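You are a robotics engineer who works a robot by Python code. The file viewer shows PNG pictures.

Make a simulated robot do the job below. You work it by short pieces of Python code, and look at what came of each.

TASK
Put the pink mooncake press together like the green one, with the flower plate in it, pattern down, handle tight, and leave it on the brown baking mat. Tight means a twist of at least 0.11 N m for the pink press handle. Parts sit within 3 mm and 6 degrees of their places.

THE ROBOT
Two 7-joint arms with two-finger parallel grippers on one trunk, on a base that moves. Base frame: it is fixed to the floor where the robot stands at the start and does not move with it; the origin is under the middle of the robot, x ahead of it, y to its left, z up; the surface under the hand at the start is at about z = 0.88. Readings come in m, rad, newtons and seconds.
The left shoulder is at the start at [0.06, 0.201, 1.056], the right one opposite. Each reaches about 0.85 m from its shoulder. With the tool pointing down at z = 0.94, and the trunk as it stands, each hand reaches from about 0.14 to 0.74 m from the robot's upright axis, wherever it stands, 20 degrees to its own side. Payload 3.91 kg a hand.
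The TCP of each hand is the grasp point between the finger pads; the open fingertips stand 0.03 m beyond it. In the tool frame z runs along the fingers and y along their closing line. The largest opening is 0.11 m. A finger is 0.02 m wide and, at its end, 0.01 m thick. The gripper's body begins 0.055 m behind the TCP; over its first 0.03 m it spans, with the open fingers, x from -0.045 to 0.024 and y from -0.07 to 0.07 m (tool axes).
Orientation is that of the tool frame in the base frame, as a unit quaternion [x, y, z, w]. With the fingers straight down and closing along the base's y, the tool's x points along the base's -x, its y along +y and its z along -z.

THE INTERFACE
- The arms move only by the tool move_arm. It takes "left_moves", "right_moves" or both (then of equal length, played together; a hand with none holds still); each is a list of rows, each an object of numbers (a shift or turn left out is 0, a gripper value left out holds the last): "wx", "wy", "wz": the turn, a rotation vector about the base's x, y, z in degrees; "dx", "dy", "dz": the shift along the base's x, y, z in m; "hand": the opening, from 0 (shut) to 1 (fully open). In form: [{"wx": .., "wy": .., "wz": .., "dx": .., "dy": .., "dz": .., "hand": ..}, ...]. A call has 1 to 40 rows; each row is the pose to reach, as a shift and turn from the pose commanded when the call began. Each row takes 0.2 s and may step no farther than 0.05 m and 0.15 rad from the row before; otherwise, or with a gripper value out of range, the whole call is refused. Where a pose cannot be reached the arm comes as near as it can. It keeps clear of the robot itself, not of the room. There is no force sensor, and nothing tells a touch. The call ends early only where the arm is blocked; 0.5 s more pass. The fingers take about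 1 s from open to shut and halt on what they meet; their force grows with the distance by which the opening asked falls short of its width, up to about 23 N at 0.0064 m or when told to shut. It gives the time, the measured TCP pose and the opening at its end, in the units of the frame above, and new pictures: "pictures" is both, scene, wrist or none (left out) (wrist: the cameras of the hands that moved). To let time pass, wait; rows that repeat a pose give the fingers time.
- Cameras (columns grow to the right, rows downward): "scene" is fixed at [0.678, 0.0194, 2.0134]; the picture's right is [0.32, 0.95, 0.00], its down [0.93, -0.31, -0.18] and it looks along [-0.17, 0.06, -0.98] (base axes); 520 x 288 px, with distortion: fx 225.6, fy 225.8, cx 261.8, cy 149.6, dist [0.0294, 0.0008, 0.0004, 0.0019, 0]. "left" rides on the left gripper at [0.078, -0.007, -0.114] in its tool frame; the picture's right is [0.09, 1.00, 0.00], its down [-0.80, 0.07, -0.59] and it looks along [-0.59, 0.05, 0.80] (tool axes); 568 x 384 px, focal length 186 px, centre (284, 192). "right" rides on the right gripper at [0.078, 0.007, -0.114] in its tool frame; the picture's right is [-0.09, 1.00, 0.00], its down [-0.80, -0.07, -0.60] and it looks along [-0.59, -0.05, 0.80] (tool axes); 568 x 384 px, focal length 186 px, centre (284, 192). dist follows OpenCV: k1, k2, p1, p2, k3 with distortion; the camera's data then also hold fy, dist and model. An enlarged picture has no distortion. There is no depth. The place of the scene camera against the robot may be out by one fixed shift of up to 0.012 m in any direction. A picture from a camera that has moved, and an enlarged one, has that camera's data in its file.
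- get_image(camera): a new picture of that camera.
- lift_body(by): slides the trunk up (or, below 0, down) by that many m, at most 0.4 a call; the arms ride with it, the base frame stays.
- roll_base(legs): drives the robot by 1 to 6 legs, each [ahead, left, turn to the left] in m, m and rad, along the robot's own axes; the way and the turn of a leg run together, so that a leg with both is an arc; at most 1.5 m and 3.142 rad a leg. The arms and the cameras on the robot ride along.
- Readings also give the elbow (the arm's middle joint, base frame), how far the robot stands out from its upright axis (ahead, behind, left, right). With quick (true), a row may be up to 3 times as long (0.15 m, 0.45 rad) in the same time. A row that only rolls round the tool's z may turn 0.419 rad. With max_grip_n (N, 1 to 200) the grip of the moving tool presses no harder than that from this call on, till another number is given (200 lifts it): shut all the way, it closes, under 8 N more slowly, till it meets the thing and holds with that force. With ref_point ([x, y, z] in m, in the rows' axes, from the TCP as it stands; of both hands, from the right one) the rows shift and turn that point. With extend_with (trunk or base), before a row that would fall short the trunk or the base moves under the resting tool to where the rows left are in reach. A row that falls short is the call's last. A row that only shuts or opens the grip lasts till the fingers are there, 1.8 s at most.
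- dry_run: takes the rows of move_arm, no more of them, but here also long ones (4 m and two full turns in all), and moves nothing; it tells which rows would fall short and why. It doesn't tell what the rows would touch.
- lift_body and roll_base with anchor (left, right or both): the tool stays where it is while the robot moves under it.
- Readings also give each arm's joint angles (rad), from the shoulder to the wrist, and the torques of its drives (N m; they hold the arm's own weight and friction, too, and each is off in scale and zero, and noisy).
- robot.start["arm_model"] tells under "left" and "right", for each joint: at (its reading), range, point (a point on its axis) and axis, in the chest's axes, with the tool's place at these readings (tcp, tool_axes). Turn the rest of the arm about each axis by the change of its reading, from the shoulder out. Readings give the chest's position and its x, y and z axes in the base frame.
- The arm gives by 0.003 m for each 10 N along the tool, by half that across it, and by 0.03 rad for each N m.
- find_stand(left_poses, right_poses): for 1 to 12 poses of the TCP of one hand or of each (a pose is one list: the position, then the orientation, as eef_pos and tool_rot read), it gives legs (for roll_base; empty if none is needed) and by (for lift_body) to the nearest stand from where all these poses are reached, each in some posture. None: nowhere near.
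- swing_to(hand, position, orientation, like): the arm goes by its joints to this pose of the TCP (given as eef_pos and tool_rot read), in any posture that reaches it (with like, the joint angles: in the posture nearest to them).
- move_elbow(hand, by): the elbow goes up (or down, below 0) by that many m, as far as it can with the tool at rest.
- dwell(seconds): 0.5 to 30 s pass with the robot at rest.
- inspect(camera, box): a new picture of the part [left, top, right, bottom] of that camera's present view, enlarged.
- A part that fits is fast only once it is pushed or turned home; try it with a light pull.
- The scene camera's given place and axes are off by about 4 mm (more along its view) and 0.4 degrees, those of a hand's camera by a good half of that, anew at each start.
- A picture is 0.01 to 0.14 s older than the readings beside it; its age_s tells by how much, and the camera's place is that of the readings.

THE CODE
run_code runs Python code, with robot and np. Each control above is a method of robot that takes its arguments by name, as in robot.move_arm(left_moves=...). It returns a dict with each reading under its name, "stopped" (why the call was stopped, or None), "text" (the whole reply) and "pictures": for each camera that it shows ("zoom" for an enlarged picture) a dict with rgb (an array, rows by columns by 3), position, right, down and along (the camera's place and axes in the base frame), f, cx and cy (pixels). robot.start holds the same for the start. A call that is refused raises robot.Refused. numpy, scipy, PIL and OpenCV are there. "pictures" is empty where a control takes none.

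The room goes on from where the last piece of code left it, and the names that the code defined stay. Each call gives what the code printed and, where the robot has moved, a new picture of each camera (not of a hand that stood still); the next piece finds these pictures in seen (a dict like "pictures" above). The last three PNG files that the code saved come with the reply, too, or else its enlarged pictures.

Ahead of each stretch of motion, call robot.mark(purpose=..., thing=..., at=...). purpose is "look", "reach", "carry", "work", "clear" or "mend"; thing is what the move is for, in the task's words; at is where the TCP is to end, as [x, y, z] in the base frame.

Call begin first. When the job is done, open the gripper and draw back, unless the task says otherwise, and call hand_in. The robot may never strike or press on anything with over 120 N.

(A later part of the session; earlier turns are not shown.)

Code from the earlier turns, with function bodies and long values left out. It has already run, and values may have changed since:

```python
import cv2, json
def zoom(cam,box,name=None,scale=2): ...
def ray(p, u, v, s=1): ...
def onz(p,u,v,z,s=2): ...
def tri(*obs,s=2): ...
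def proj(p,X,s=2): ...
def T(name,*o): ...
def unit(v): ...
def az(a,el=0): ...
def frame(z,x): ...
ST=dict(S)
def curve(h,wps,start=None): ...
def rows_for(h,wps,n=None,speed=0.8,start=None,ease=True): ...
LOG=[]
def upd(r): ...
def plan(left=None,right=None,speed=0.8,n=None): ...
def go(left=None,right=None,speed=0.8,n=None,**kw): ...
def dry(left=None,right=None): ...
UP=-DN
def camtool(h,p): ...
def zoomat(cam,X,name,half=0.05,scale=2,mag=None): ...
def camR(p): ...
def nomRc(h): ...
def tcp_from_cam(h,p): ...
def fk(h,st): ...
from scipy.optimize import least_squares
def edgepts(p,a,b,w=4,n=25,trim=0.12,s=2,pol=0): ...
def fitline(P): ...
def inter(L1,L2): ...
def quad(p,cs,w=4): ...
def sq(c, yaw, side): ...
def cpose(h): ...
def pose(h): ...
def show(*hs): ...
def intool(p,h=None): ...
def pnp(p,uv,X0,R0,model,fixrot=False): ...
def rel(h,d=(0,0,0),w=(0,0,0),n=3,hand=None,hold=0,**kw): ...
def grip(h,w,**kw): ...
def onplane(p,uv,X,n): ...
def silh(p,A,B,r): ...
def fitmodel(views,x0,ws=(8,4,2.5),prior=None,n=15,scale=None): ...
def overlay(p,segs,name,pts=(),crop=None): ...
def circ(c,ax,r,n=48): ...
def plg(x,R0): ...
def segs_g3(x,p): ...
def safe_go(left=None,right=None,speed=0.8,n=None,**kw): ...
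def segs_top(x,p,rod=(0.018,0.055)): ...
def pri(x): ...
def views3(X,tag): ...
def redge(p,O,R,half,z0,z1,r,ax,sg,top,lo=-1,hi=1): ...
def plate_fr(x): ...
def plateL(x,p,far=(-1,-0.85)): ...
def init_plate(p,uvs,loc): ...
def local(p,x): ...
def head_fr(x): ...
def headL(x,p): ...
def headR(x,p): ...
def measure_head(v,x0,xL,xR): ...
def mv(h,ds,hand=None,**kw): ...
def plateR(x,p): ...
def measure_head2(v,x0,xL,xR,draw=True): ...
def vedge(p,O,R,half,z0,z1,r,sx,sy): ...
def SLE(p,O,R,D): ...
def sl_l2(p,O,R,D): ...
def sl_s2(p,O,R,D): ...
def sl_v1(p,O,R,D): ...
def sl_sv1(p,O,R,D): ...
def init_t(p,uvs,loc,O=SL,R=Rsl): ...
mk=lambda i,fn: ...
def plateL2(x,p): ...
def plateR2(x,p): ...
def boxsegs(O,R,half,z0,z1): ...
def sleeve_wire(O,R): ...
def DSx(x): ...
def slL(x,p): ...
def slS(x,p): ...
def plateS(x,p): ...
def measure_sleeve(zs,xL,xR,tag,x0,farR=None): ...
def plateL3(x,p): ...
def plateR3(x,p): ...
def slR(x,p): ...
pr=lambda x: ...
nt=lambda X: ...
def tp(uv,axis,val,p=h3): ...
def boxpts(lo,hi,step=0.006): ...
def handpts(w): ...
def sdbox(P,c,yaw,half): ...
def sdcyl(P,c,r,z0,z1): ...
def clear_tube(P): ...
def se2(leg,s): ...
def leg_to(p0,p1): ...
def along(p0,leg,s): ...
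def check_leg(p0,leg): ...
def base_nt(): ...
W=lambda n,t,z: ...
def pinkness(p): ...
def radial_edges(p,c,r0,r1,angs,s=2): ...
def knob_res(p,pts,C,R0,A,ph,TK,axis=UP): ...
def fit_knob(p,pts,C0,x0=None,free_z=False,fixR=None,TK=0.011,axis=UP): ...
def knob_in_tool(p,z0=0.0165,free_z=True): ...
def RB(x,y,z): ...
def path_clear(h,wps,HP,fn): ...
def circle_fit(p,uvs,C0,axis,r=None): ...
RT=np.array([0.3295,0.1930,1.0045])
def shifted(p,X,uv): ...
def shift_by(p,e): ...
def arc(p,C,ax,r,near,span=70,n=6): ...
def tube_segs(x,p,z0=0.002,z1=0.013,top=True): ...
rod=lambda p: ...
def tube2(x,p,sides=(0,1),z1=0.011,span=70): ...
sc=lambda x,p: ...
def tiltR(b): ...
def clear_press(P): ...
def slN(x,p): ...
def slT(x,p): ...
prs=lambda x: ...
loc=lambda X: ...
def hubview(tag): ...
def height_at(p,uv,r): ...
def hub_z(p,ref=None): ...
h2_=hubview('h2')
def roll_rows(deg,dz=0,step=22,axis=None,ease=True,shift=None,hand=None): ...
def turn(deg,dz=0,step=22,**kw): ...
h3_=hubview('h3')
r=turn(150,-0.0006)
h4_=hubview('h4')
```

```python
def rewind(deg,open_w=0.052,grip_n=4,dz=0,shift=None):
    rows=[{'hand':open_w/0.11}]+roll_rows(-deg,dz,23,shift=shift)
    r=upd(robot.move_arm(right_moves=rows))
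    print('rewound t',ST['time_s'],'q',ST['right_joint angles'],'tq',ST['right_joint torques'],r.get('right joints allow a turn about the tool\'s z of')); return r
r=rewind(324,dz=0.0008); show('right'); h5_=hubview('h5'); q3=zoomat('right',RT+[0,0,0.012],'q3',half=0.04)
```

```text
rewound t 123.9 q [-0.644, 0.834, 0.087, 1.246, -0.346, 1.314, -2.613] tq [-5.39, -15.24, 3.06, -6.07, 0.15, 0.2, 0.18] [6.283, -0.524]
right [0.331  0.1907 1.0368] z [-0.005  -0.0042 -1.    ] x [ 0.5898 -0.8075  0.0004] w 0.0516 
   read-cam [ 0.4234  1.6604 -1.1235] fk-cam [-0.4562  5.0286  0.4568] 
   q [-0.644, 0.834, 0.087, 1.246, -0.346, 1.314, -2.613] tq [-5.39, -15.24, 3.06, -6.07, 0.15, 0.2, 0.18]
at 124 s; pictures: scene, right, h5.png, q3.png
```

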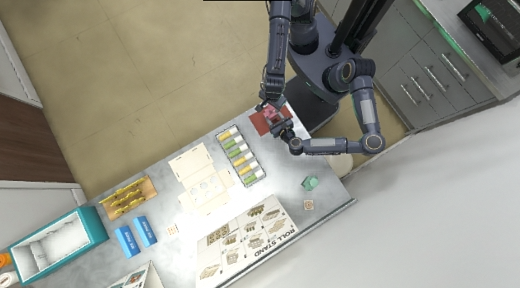

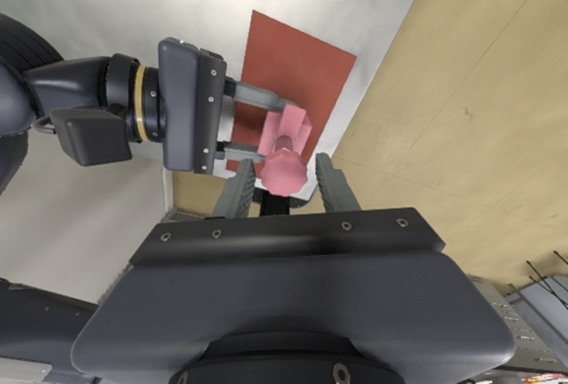

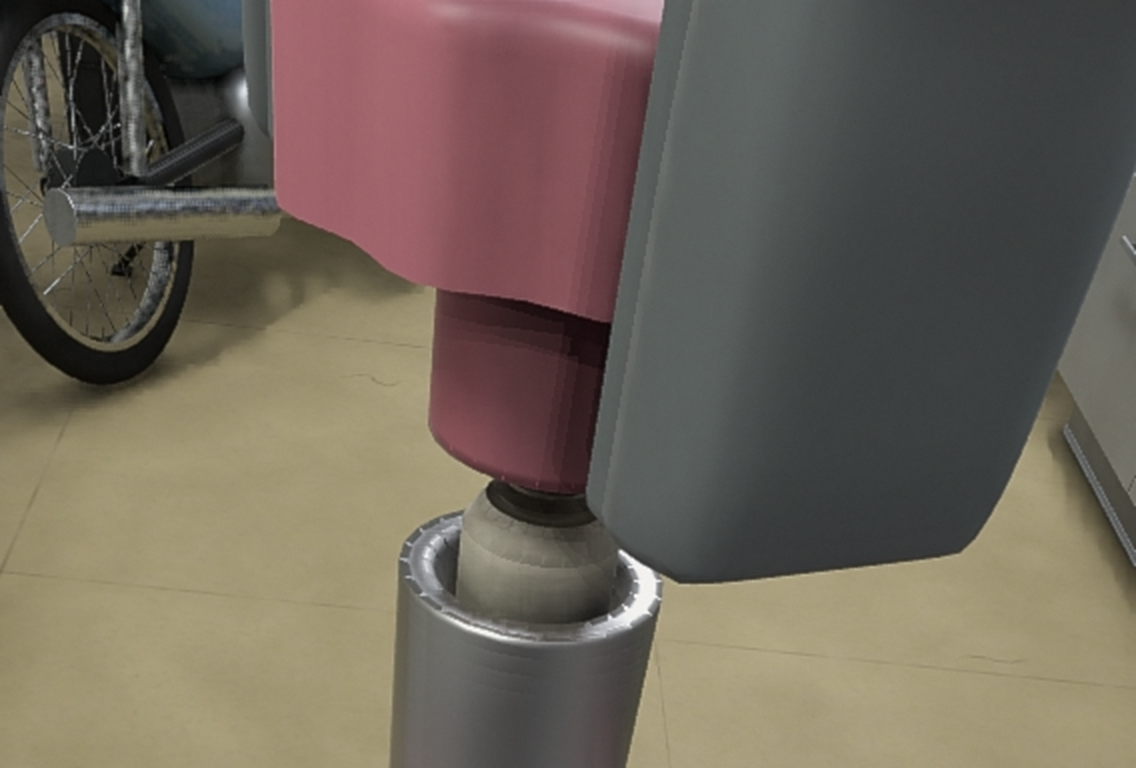

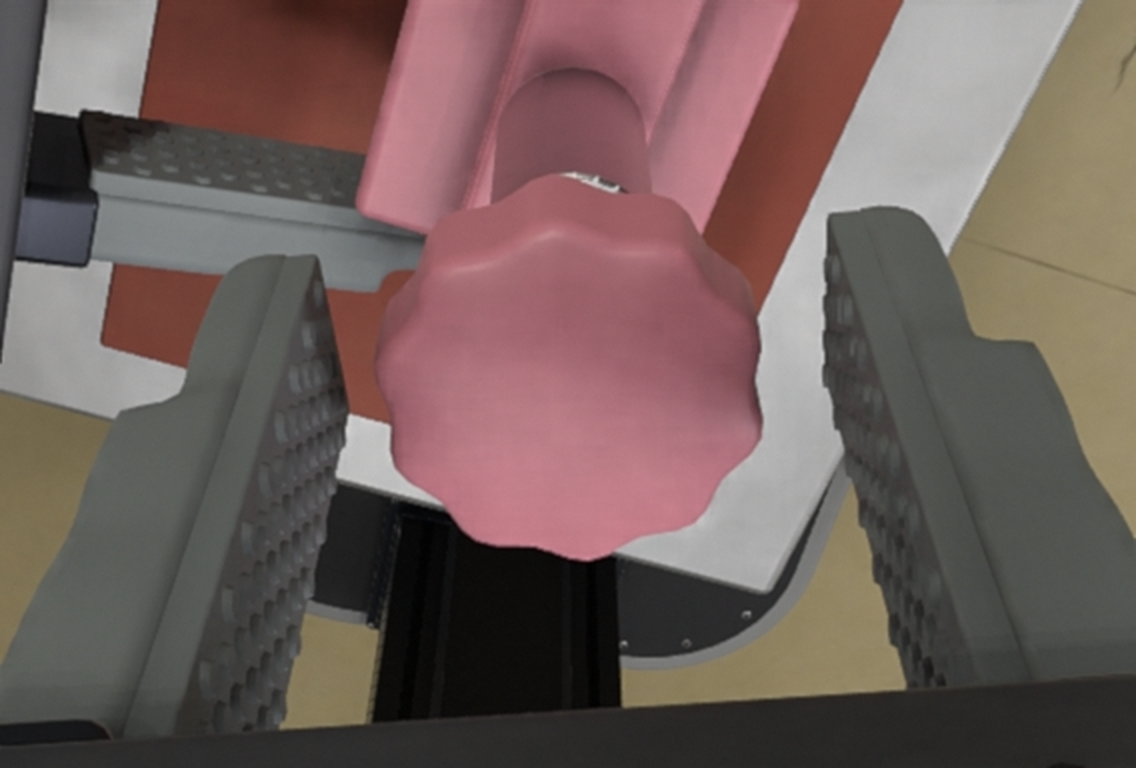

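```python
grip('right',0,max_grip_n=4)
r=turn(324,-0.0013,step=23,shift=[0.0004,0.0003,0]); h6_=hubview('h6'); q4=zoomat('right',RT+[0,0,0.012],'q4',half=0.04)
def gap(p):
    g=p['rgb'].astype(float); m=pinkness(p); out=[]
    for u in range(266,276):
        col=m[215:290,u]; i=np.nonzero(col>0.17)[0]
        out.append(215+i[-1] if len(i) else np.nan)
    return np.nanmean(out)*2+1
print('hub rim row',gap(h4_),gap(h6_),hub_z(h6_))
```

```text
right width 0.0369 t 125.7
t 129.2 q7 2.396 tq [-4.44, -15.83, -3.42, -4.98, 0.2, 0.06, 0.12] w 0.0369 L [-4.44, -14.51, 5.71, 0.29, 0.43, 0.22, -0.04]
hub rim row 488.2 507.0 0.9979040635992741
at 129 s; pictures: scene, right, h6.png, q4.png
```

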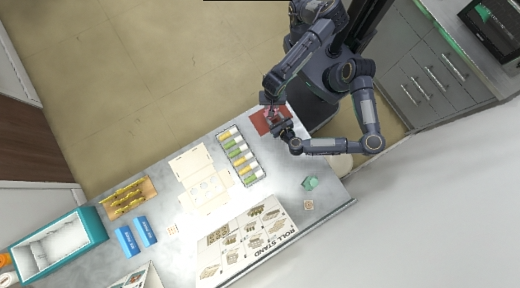

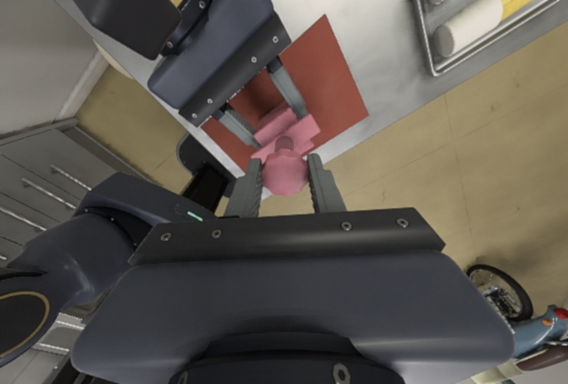

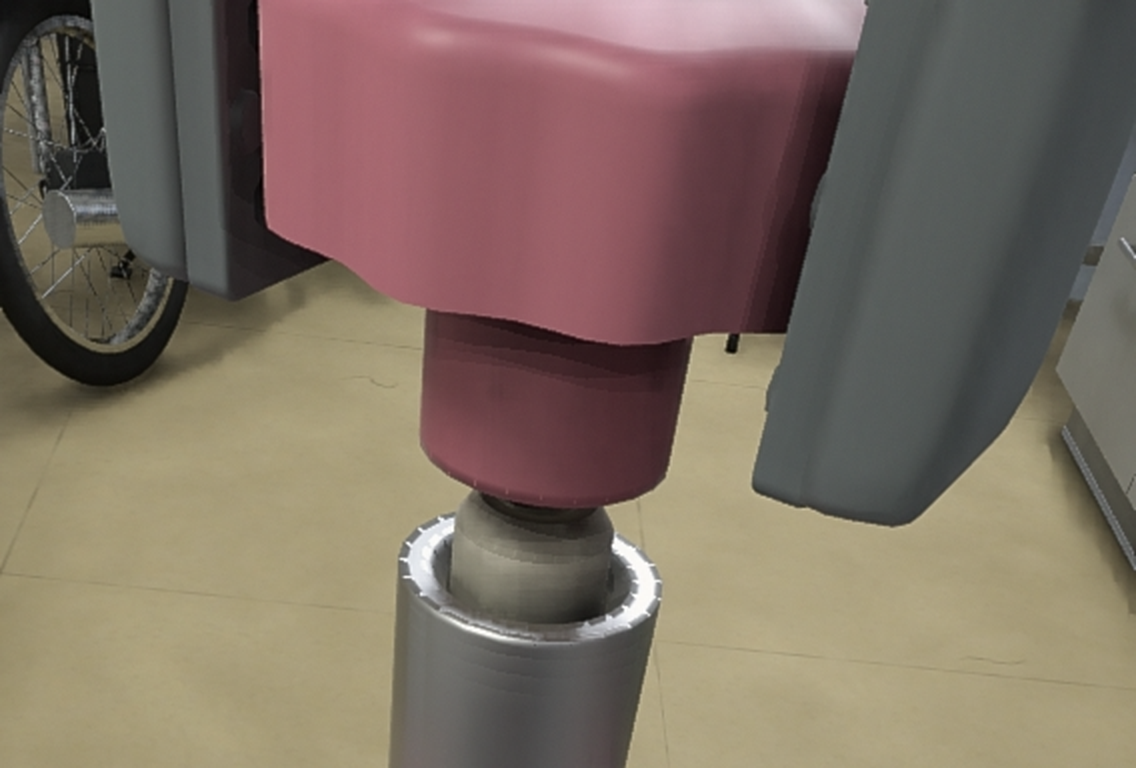

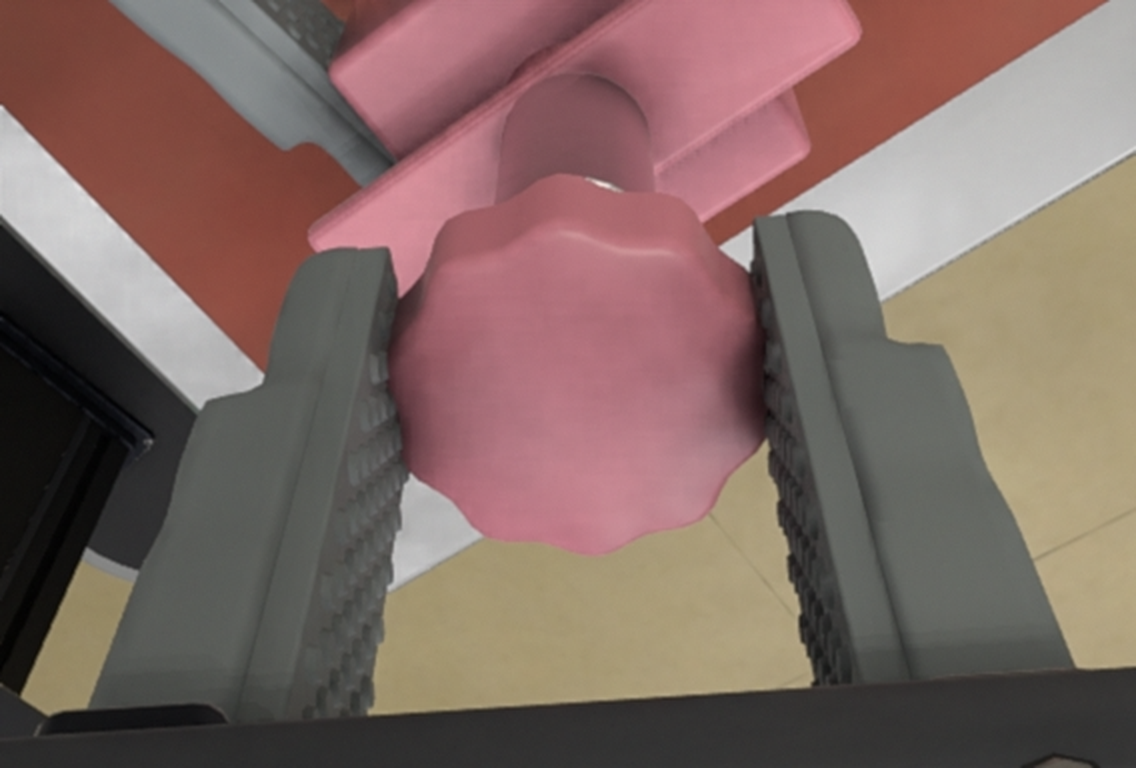

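```python
rewind(324,dz=0.0003); grip('right',0,max_grip_n=4)
r=turn(324,-0.0012,step=23); h7_=hubview('h7'); q5=zoomat('right',RT+[0,0,0.011],'q5',half=0.04)
print('hub rim row',gap(h7_),hub_z(h7_))
```

```text
rewound t 133.4 q [-0.642, 0.836, 0.087, 1.25, -0.346, 1.307, -2.609] tq [-5.24, -15.9, 3.07, -5.63, 0.15, 0.08, 0.17] [6.283, -0.524]
right width 0.0371 t 135.2
t 138.6 q7 2.393 tq [-3.65, -14.6, -2.39, -4.56, -0.05, 0.3, 0.09] w 0.0371 L [-4.28, -14.64, 5.58, 0.73, 0.44, 0.09, -0.03]
hub rim row 521.2 0.9969341117427419
at 139 s; pictures: scene, h7.png, q5.png
```

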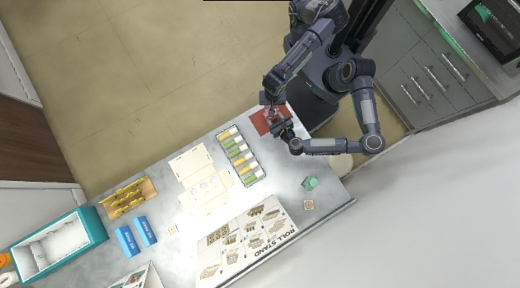

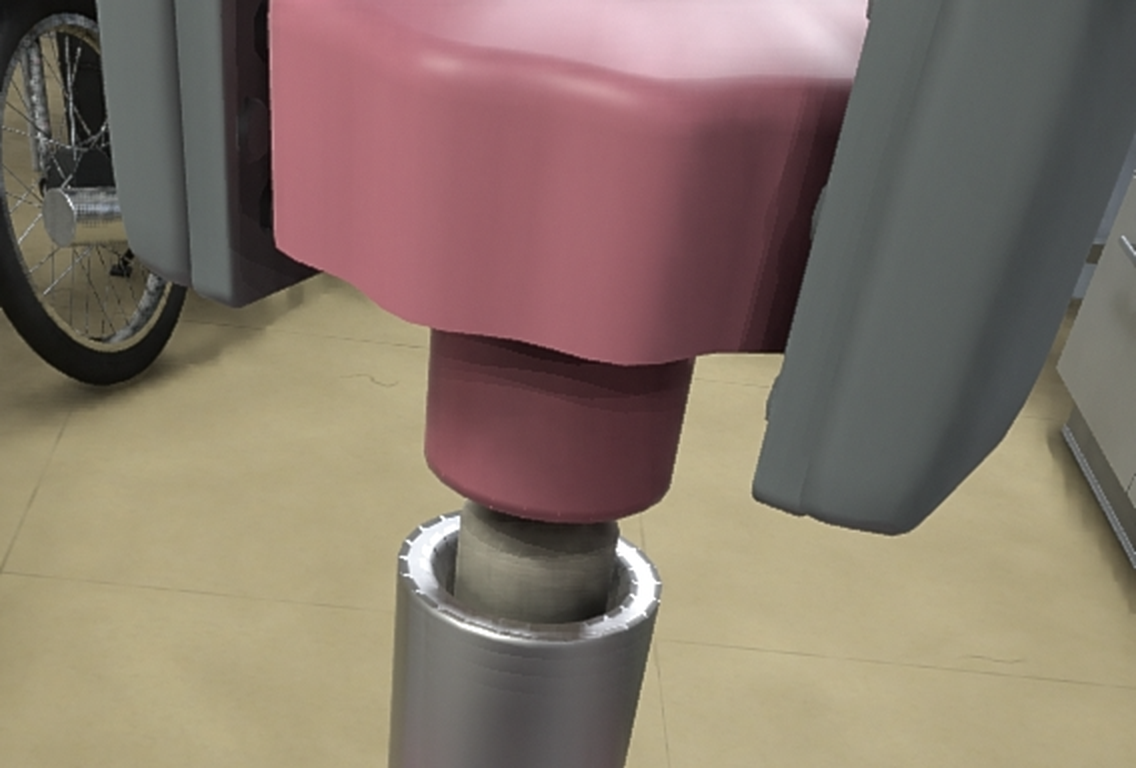

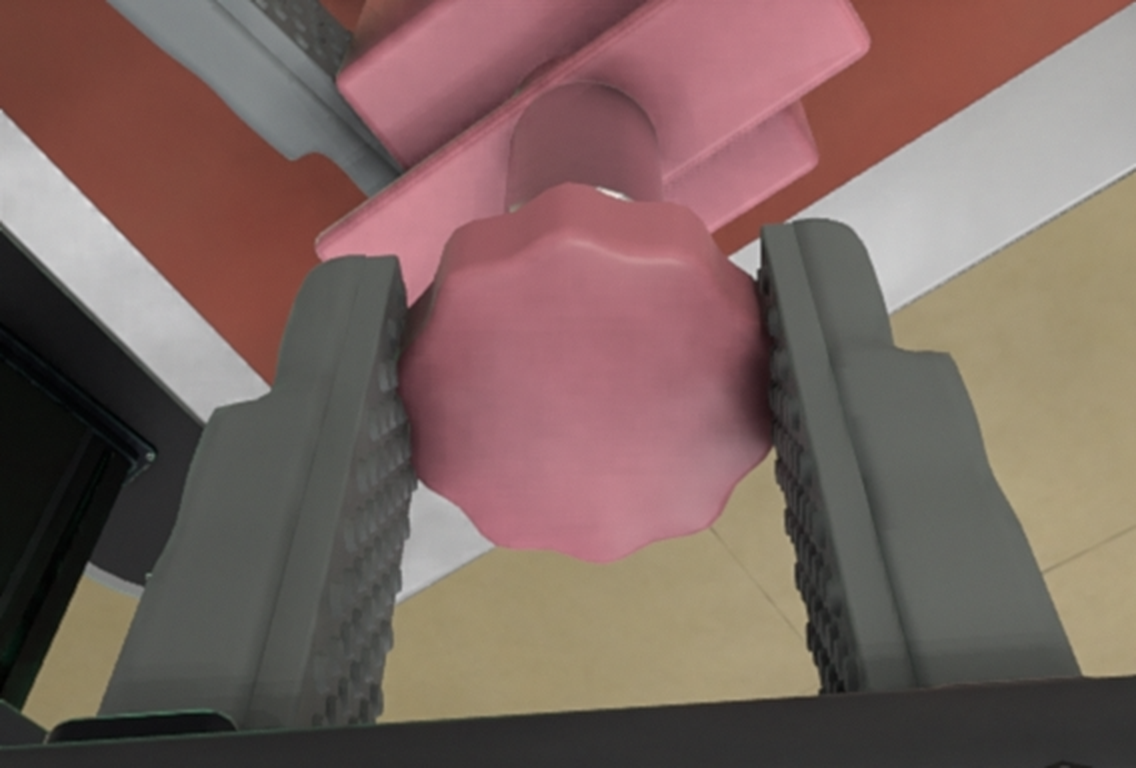

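```python
rewind(324,dz=0.0003); grip('right',0,max_grip_n=3.5)
r=turn(216,-0.0008,step=23); h8_=hubview('h8'); q6=zoomat('right',RT+[0,0,0.011],'q6',half=0.04)
print('hub rim row',gap(h8_),hub_z(h8_))
```

```text
rewound t 142.7 q [-0.644, 0.833, 0.086, 1.255, -0.344, 1.3, -2.608] tq [-5.19, -15.58, 3.2, -5.73, 0.17, 0.06, 0.19] [6.283, -0.524]
right width 0.0366 t 144.6
t 147.2 q7 0.719 tq [-4.82, -15.26, -0.73, -5.31, -0.03, 0.08, 0.11] w 0.0369 L [-4.43, -14.69, 5.62, 0.7, 0.44, 0.01, -0.01]
code83:9: RuntimeWarning: Mean of empty slice
  return np.nanmean(out)*2+1
hub rim row nan None
at 147 s; pictures: scene, right, h8.png, q6.png
```

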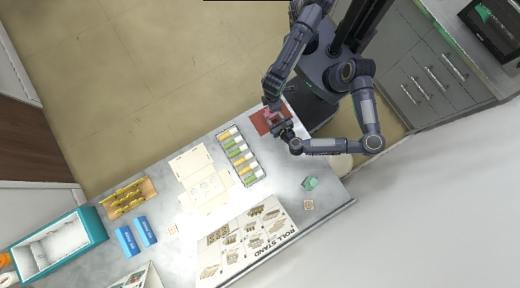

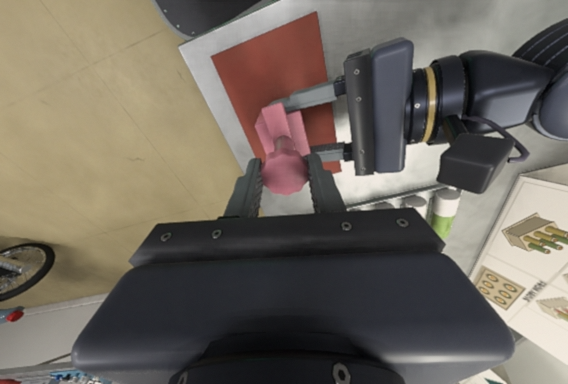

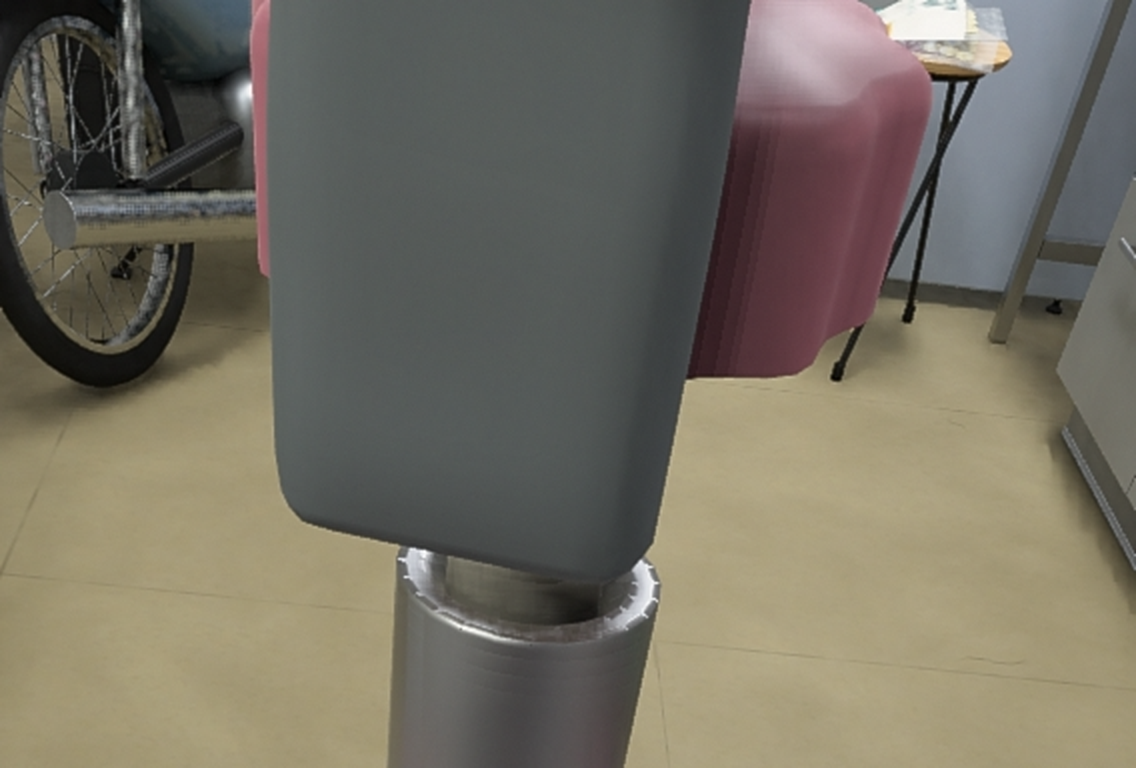

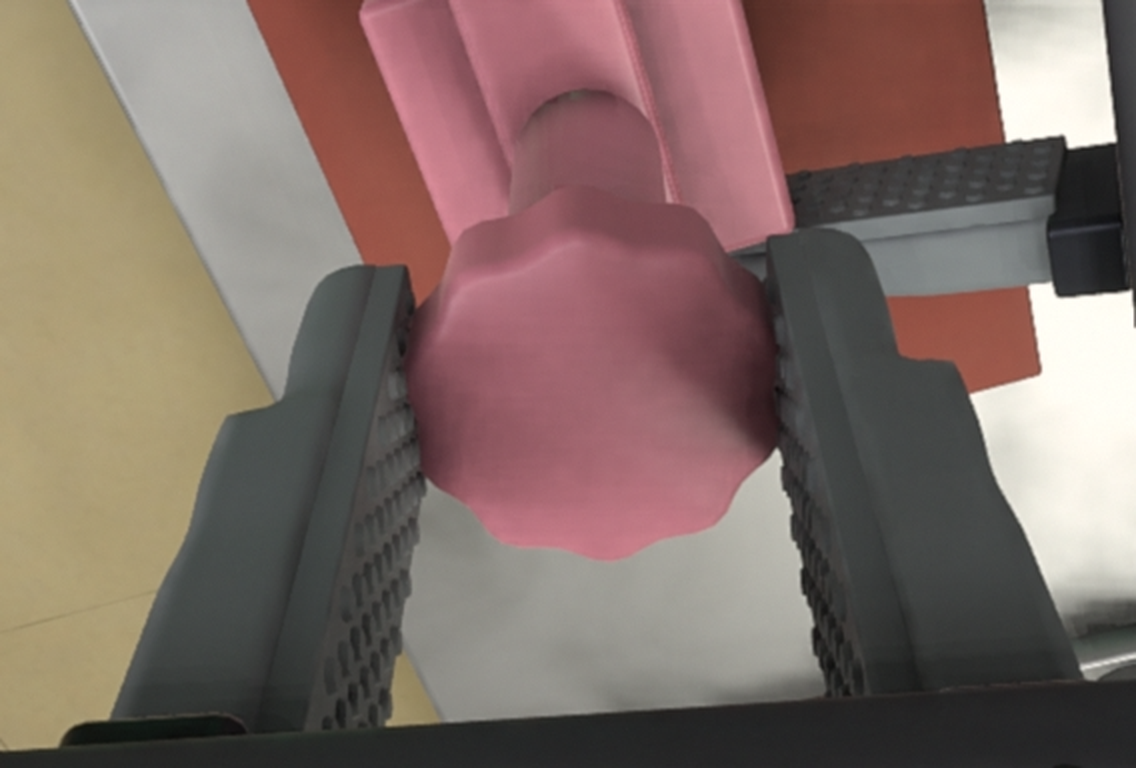

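```python
r=turn(120,-0.0004,step=20); h9_=hubview('h9'); q7=zoomat('right',RT+[0,0,0.011],'q7',half=0.04)
print('hub rim row',gap(h9_),hub_z(h9_))
```

```text
t 149.1 q7 2.59 tq [-4.83, -15.88, -3.42, -4.9, 0.28, 0.07, 0.15] w 0.0368 L [-4.48, -14.43, 5.8, 0.4, 0.46, 0.12, -0.03]
hub rim row 541.6 0.9954155577525038
at 149 s; pictures: scene, right, h9.png, q7.png
```

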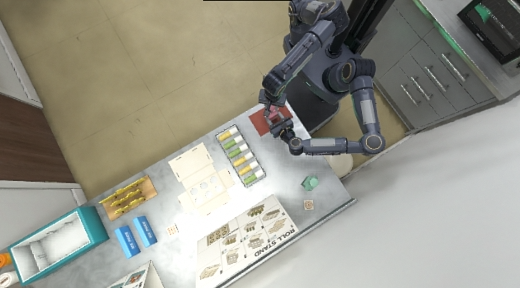

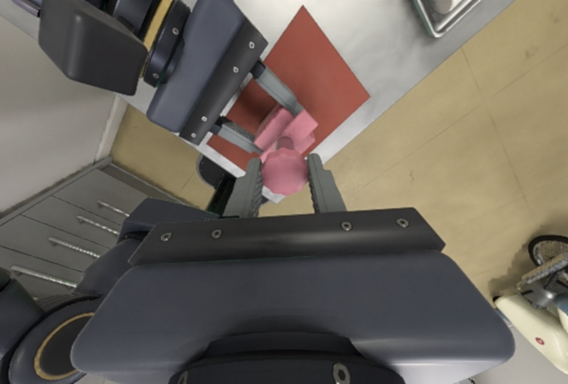

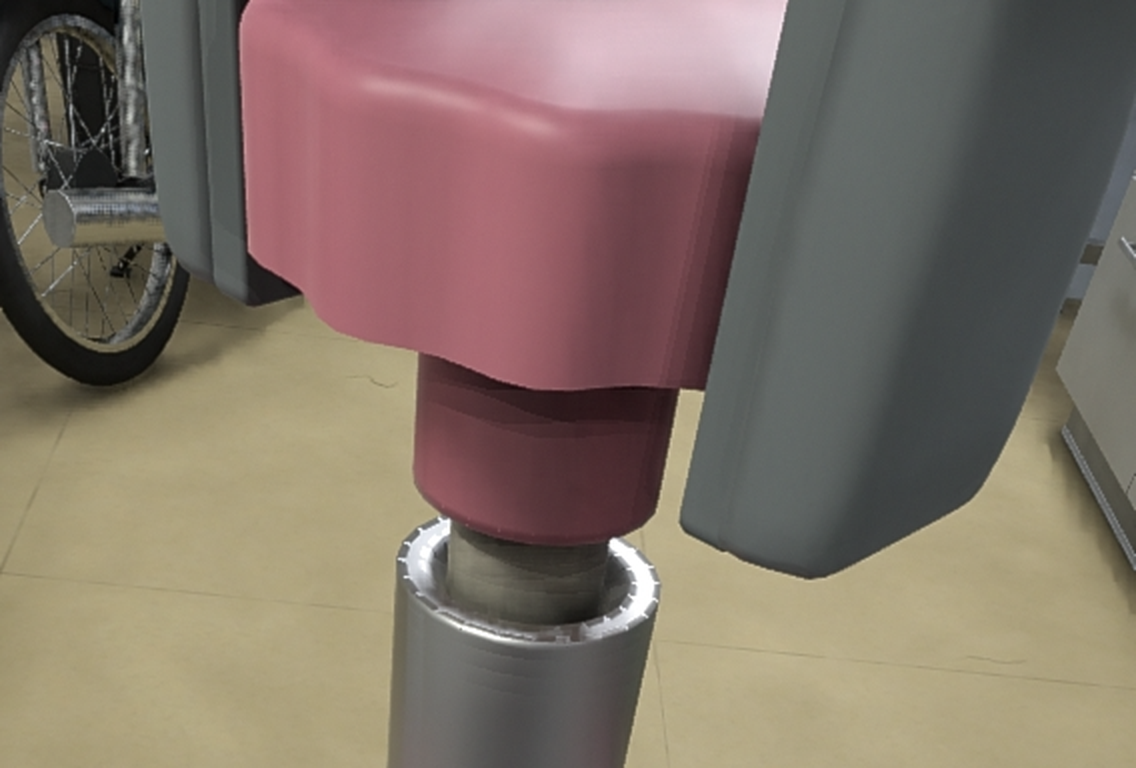

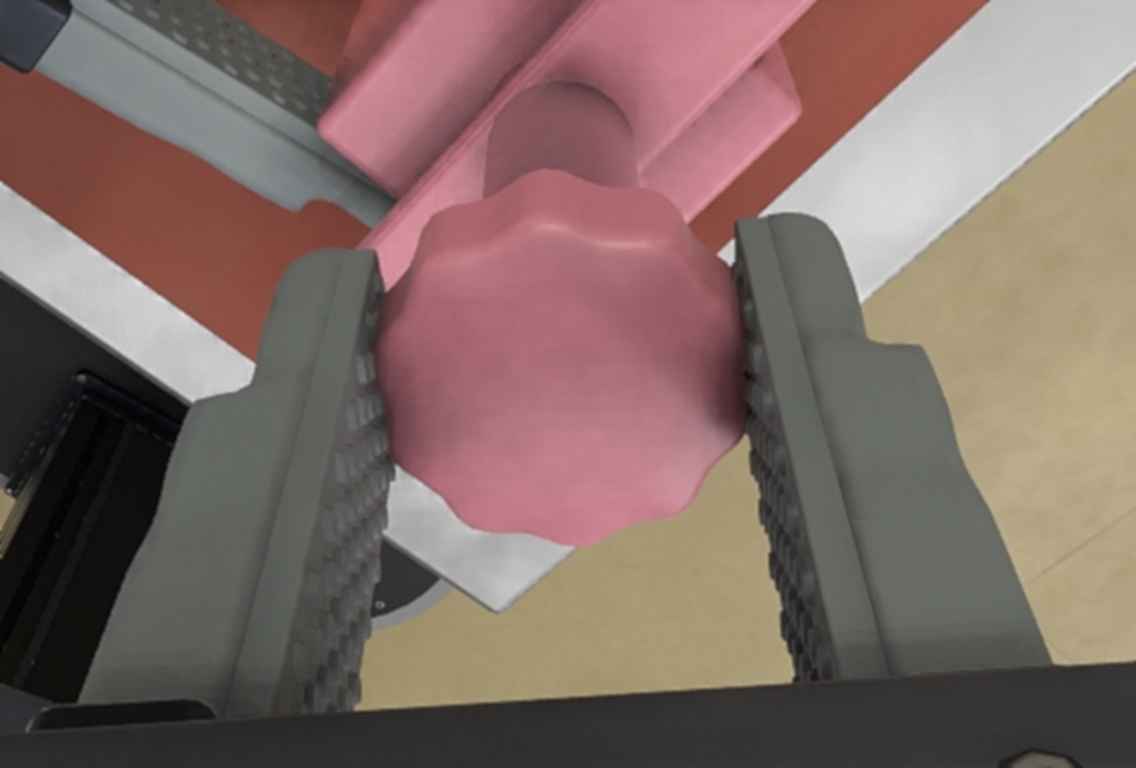

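```python
rewind(252,dz=0.0); grip('right',0,max_grip_n=4); print('free',ST['right_joint torques'][6])
def phase(p):
    q=intool(p,'right'); c=proj(q,[-0.001,0.0007,0.0175]); A2=np.radians(np.arange(48,133,2))
    g=p['rgb'].astype(float); m=(g[...,0]-g[...,1])/(g[...,0]+g[...,1]+20); m2=(g[...,2]-g[...,1])/(g[...,2]+g[...,1]+20)
    pts=radial_edges(p,c,150,215,A2); X=np.array([onplane(q,uv,np.array([0,0,0.015]),UP) for uv in pts])
    best=min((least_squares(lambda x:(np.hypot(X[:,0]-x[0],X[:,1]-0.0007)-0.01935-0.00075*np.cos(10*(np.arctan2(X[:,1]-0.0007,X[:,0]-x[0])-x[1])))*1000,[0,ph],loss='soft_l1',f_scale=0.15,x_scale=[1e-3,.05]) for ph in(0,.2,.4)),key=lambda s:s.cost)
    return round((np.degrees(best.x[1])+18)%36-18,1),round(best.fun.std(),2)
print([phase(p) for p in(q3,q4,q5,q6,q7)])
tot=0
for i in range(4):
    r=turn(50,-0.00017,step=18); tot+=50; qq=zoomat('right',RT+[0,0,0.011],'q8',half=0.04); ph=phase(qq); print(tot,'phase',ph)
    if ST['right_joint torques'][6]>0.215 or abs(ph[0]-phase(q7)[0])>3.5 or ph[1]>0.4: break
h10=hubview('h10'); print(hub_z(h10))
```

```text
rewound t 152.5 q [-0.833, 0.853, -0.253, 1.248, -0.096, 1.274, -1.304] tq [-4.61, -14.79, 2.07, -6.36, 0.04, 0.24, 0.1] [4.887, -1.92]
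right width 0.0369 t 154.9
free 0.15
[(np.float64(2.2), np.float64(0.74)), (np.float64(-0.8), np.float64(0.04)), (np.float64(-1.0), np.float64(0.06)), (np.float64(-0.9), np.float64(0.06)), (np.float64(-1.0), np.float64(0.06))]
t 156.1 q7 -0.527 tq [-5.38, -15.05, 0.84, -6.54, 0.3, 0.26, 0.16] w 0.037 L [-4.65, -13.96, 5.54, 0.25, 0.48, 0.13, 0.0]
50 phase (np.float64(-0.0), np.float64(0.31))
t 157.3 q7 0.243 tq [-4.82, -15.9, 0.26, -5.79, 0.25, 0.11, 0.12] w 0.037 L [-4.4, -14.28, 5.7, 0.3, 0.46, 0.03, 0.01]
100 phase (np.float64(-0.4), np.float64(0.05))
t 158.5 q7 1.0 tq [-5.06, -14.88, -1.38, -5.84, 0.17, 0.12, 0.29] w 0.037 L [-4.73, -13.88, 5.71, 0.15, 0.52, 0.06, -0.02]
150 phase (np.float64(-2.0), np.float64(0.1))
0.9951105086489376
at 159 s; pictures: scene, right, q8.png, h10.png
```

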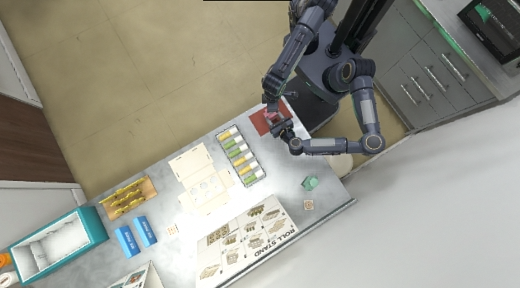

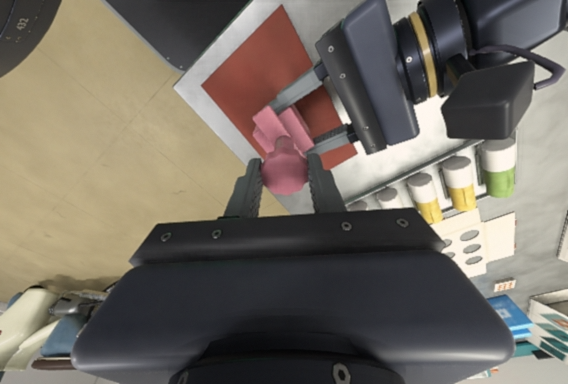

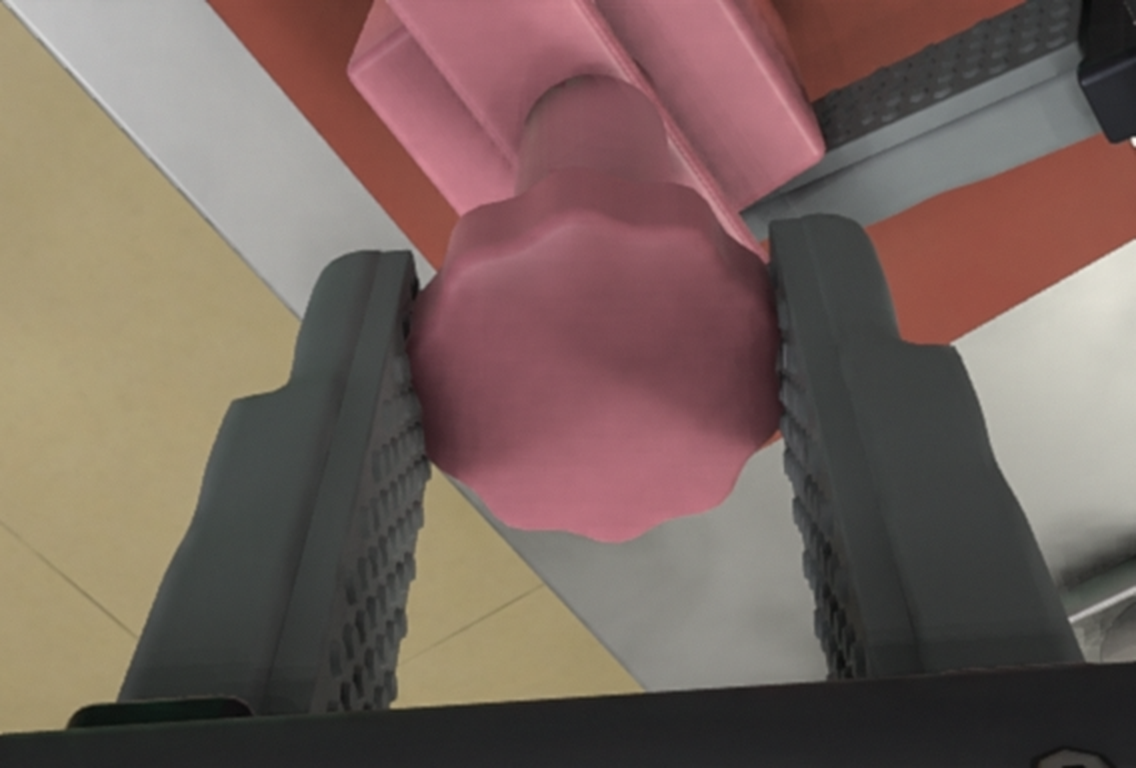

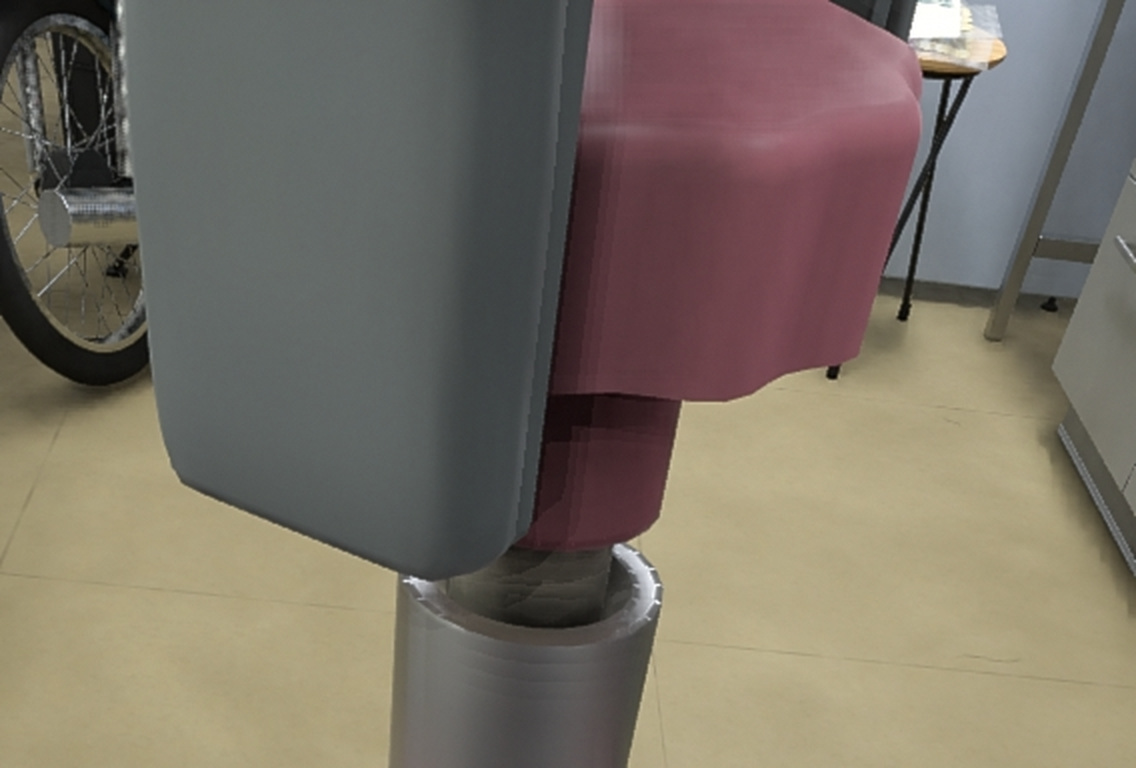

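```python
free=[l['right_joint torques'][6] for l in LOG[:-1] if 'right_joint torques' in l]; print('free mean, sd',np.mean(free),np.std(free),len(free))
r=turn(8,0,step=4); qq=zoomat('right',RT+[0,0,0.011],'q9',half=0.04); print(phase(qq)); h11=hubview('h11')
def bgshift(a,b):
    A=cv2.cvtColor(a['rgb'][5:190,480:565],cv2.COLOR_RGB2GRAY).astype(np.float32); B=cv2.cvtColor(b['rgb'][5:190,480:565],cv2.COLOR_RGB2GRAY).astype(np.float32)
    return np.round(cv2.phaseCorrelate(A,B)[0],2)
print([bgshift(h4_,p) for p in(h6_,h7_,h9_,h10,h11)],h11['f'])
```

```text
free mean, sd 0.13208333333333336 0.026922599965250177 72
t 159.5 q7 1.121 tq [-4.41, -15.4, -1.74, -5.75, 0.19, 0.0, 0.29] w 0.0374 L [-4.56, -14.89, 5.57, 0.53, 0.48, -0.14, 0.05]
(np.float64(-5.0), np.float64(0.16))
[array([-0.42,  0.19]), array([-0.13, -0.06]), array([-0.31,  0.02]), array([-0.35,  0.6 ]), array([0.56, 0.09])] 647.8
at 160 s; pictures: scene, right, q9.png, h11.png
```

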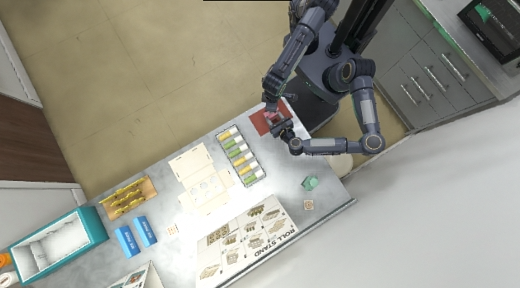

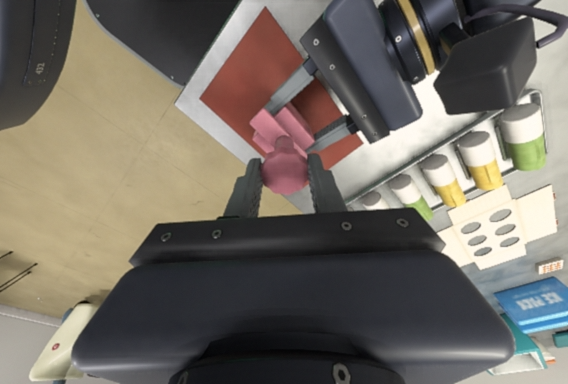

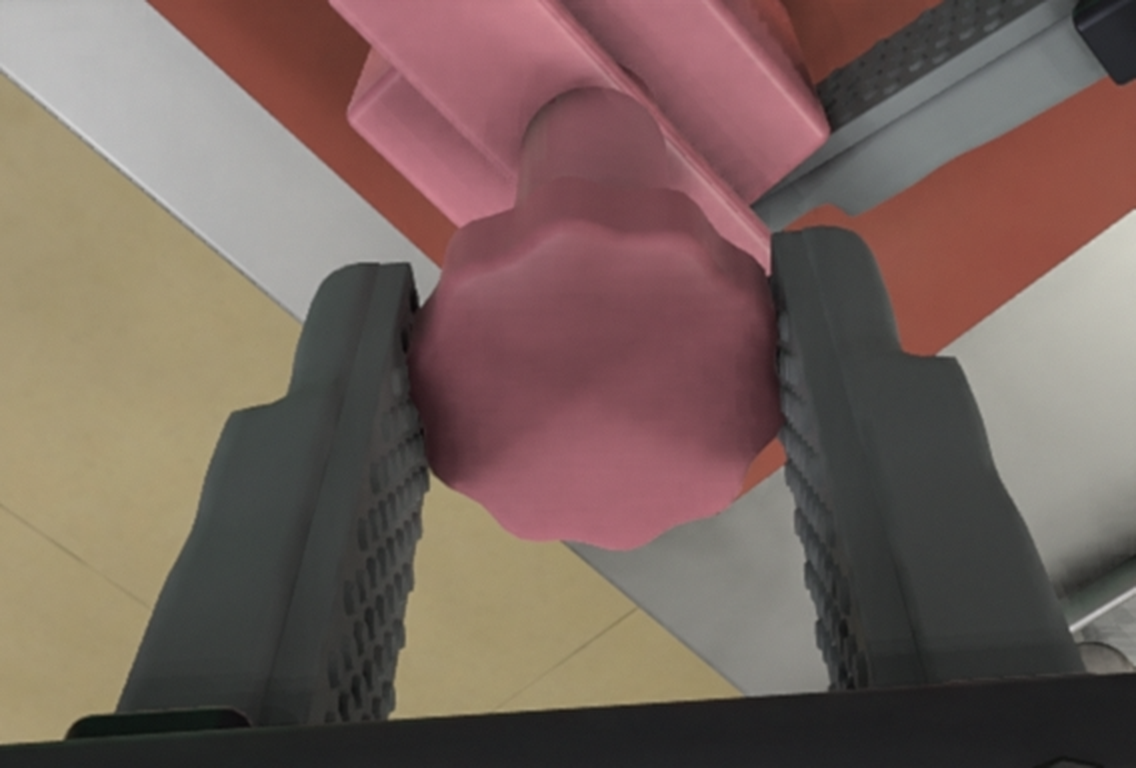

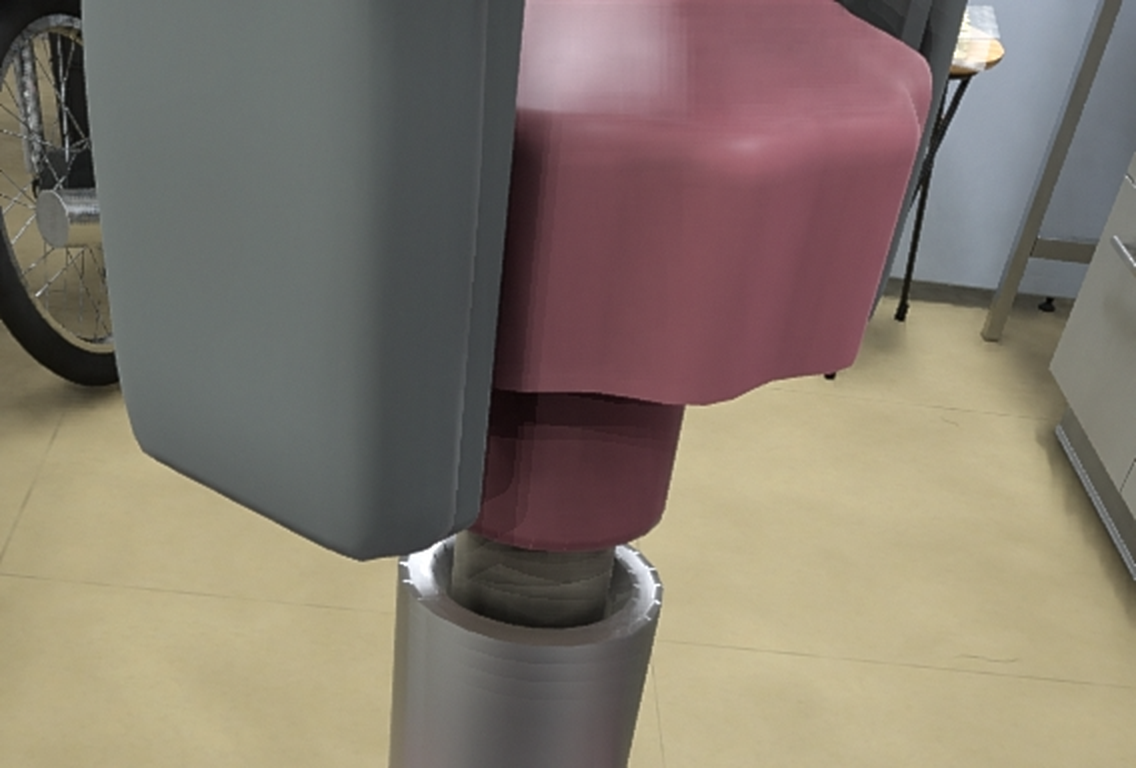

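```python
import inspect as _i
show()
robot.mark(purpose='work',thing='pink press handle',at=[float(v) for v in pose('right')[0]])
turn(5,0,step=2.5,max_grip_n=5.5)
```

```text
left [0.352  0.1989 0.9272] z [-0.9201 -0.1976 -0.3383] x [-0.3301 -0.0741  0.941 ] w 0.0504 
   read-cam [ 2.0179  0.3026 -0.855 ] fk-cam [0.1822 2.1587 2.256 ] 
   q [0.97, 1.272, 1.183, 1.655, -0.3, 0.997, 1.56] tq [-4.56, -14.89, 5.57, 0.53, 0.48, -0.14, 0.05]
right [0.3309 0.1906 1.0314] z [-0.0007  0.0009 -1.    ] x [0.4365 0.8997 0.0005] w 0.0374 
   read-cam [ 0.9223  3.3237 -0.6699] fk-cam [0.3615 4.4206 1.9028] 
   q [-1.141, 1.009, -0.881, 1.253, 0.424, 1.321, 1.121] tq [-4.41, -15.4, -1.74, -5.75, 0.19, 0.0, 0.29]
t 160.4 q7 1.201 tq [-5.01, -15.1, -1.84, -5.96, 0.28, 0.27, 0.28] w 0.0382 L [-4.13, -13.72, 5.8, 0.11, 0.58, 0.0, 0.0]
at 160 s; pictures: scene, right
```

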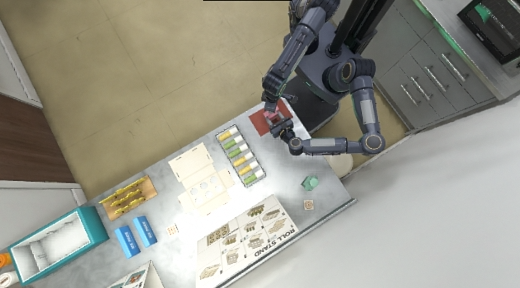

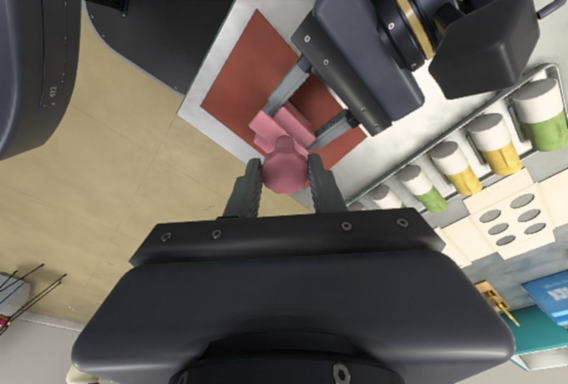

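```python
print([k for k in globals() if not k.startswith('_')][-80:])
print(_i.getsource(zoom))
p=zoom('right',[236,128,336,212],'knob_now.png')
print(phase(p))
hubview('hub_now.png')
show()
```

```text
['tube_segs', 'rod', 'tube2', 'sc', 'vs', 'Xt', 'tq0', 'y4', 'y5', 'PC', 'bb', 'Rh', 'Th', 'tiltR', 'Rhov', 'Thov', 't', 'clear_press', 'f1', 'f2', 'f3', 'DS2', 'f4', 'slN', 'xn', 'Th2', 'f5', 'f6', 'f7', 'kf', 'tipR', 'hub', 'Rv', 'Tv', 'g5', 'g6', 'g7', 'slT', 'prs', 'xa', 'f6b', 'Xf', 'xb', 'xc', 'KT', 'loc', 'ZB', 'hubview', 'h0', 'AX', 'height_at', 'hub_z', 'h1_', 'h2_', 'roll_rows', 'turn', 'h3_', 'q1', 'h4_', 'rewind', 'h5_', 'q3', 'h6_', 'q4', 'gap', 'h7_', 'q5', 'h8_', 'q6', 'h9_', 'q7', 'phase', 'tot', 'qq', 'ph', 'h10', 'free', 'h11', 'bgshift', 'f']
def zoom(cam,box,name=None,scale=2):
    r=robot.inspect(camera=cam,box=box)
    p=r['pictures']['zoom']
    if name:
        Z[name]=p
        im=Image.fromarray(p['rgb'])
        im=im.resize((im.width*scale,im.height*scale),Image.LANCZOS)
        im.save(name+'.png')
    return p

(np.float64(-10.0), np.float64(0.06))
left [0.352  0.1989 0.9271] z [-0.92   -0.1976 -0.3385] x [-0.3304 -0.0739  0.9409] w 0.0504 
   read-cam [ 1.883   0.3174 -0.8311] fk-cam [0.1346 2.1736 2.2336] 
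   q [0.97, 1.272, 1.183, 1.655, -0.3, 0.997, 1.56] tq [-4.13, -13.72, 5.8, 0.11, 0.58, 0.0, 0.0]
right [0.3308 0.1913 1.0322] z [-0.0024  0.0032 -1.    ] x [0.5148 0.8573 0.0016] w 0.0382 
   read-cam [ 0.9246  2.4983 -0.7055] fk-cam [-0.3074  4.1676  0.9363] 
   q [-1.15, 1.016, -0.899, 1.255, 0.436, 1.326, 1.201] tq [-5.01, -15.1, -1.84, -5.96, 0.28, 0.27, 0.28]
at 160 s; pictures: knob_now.png.png, hub_now.png.png
```

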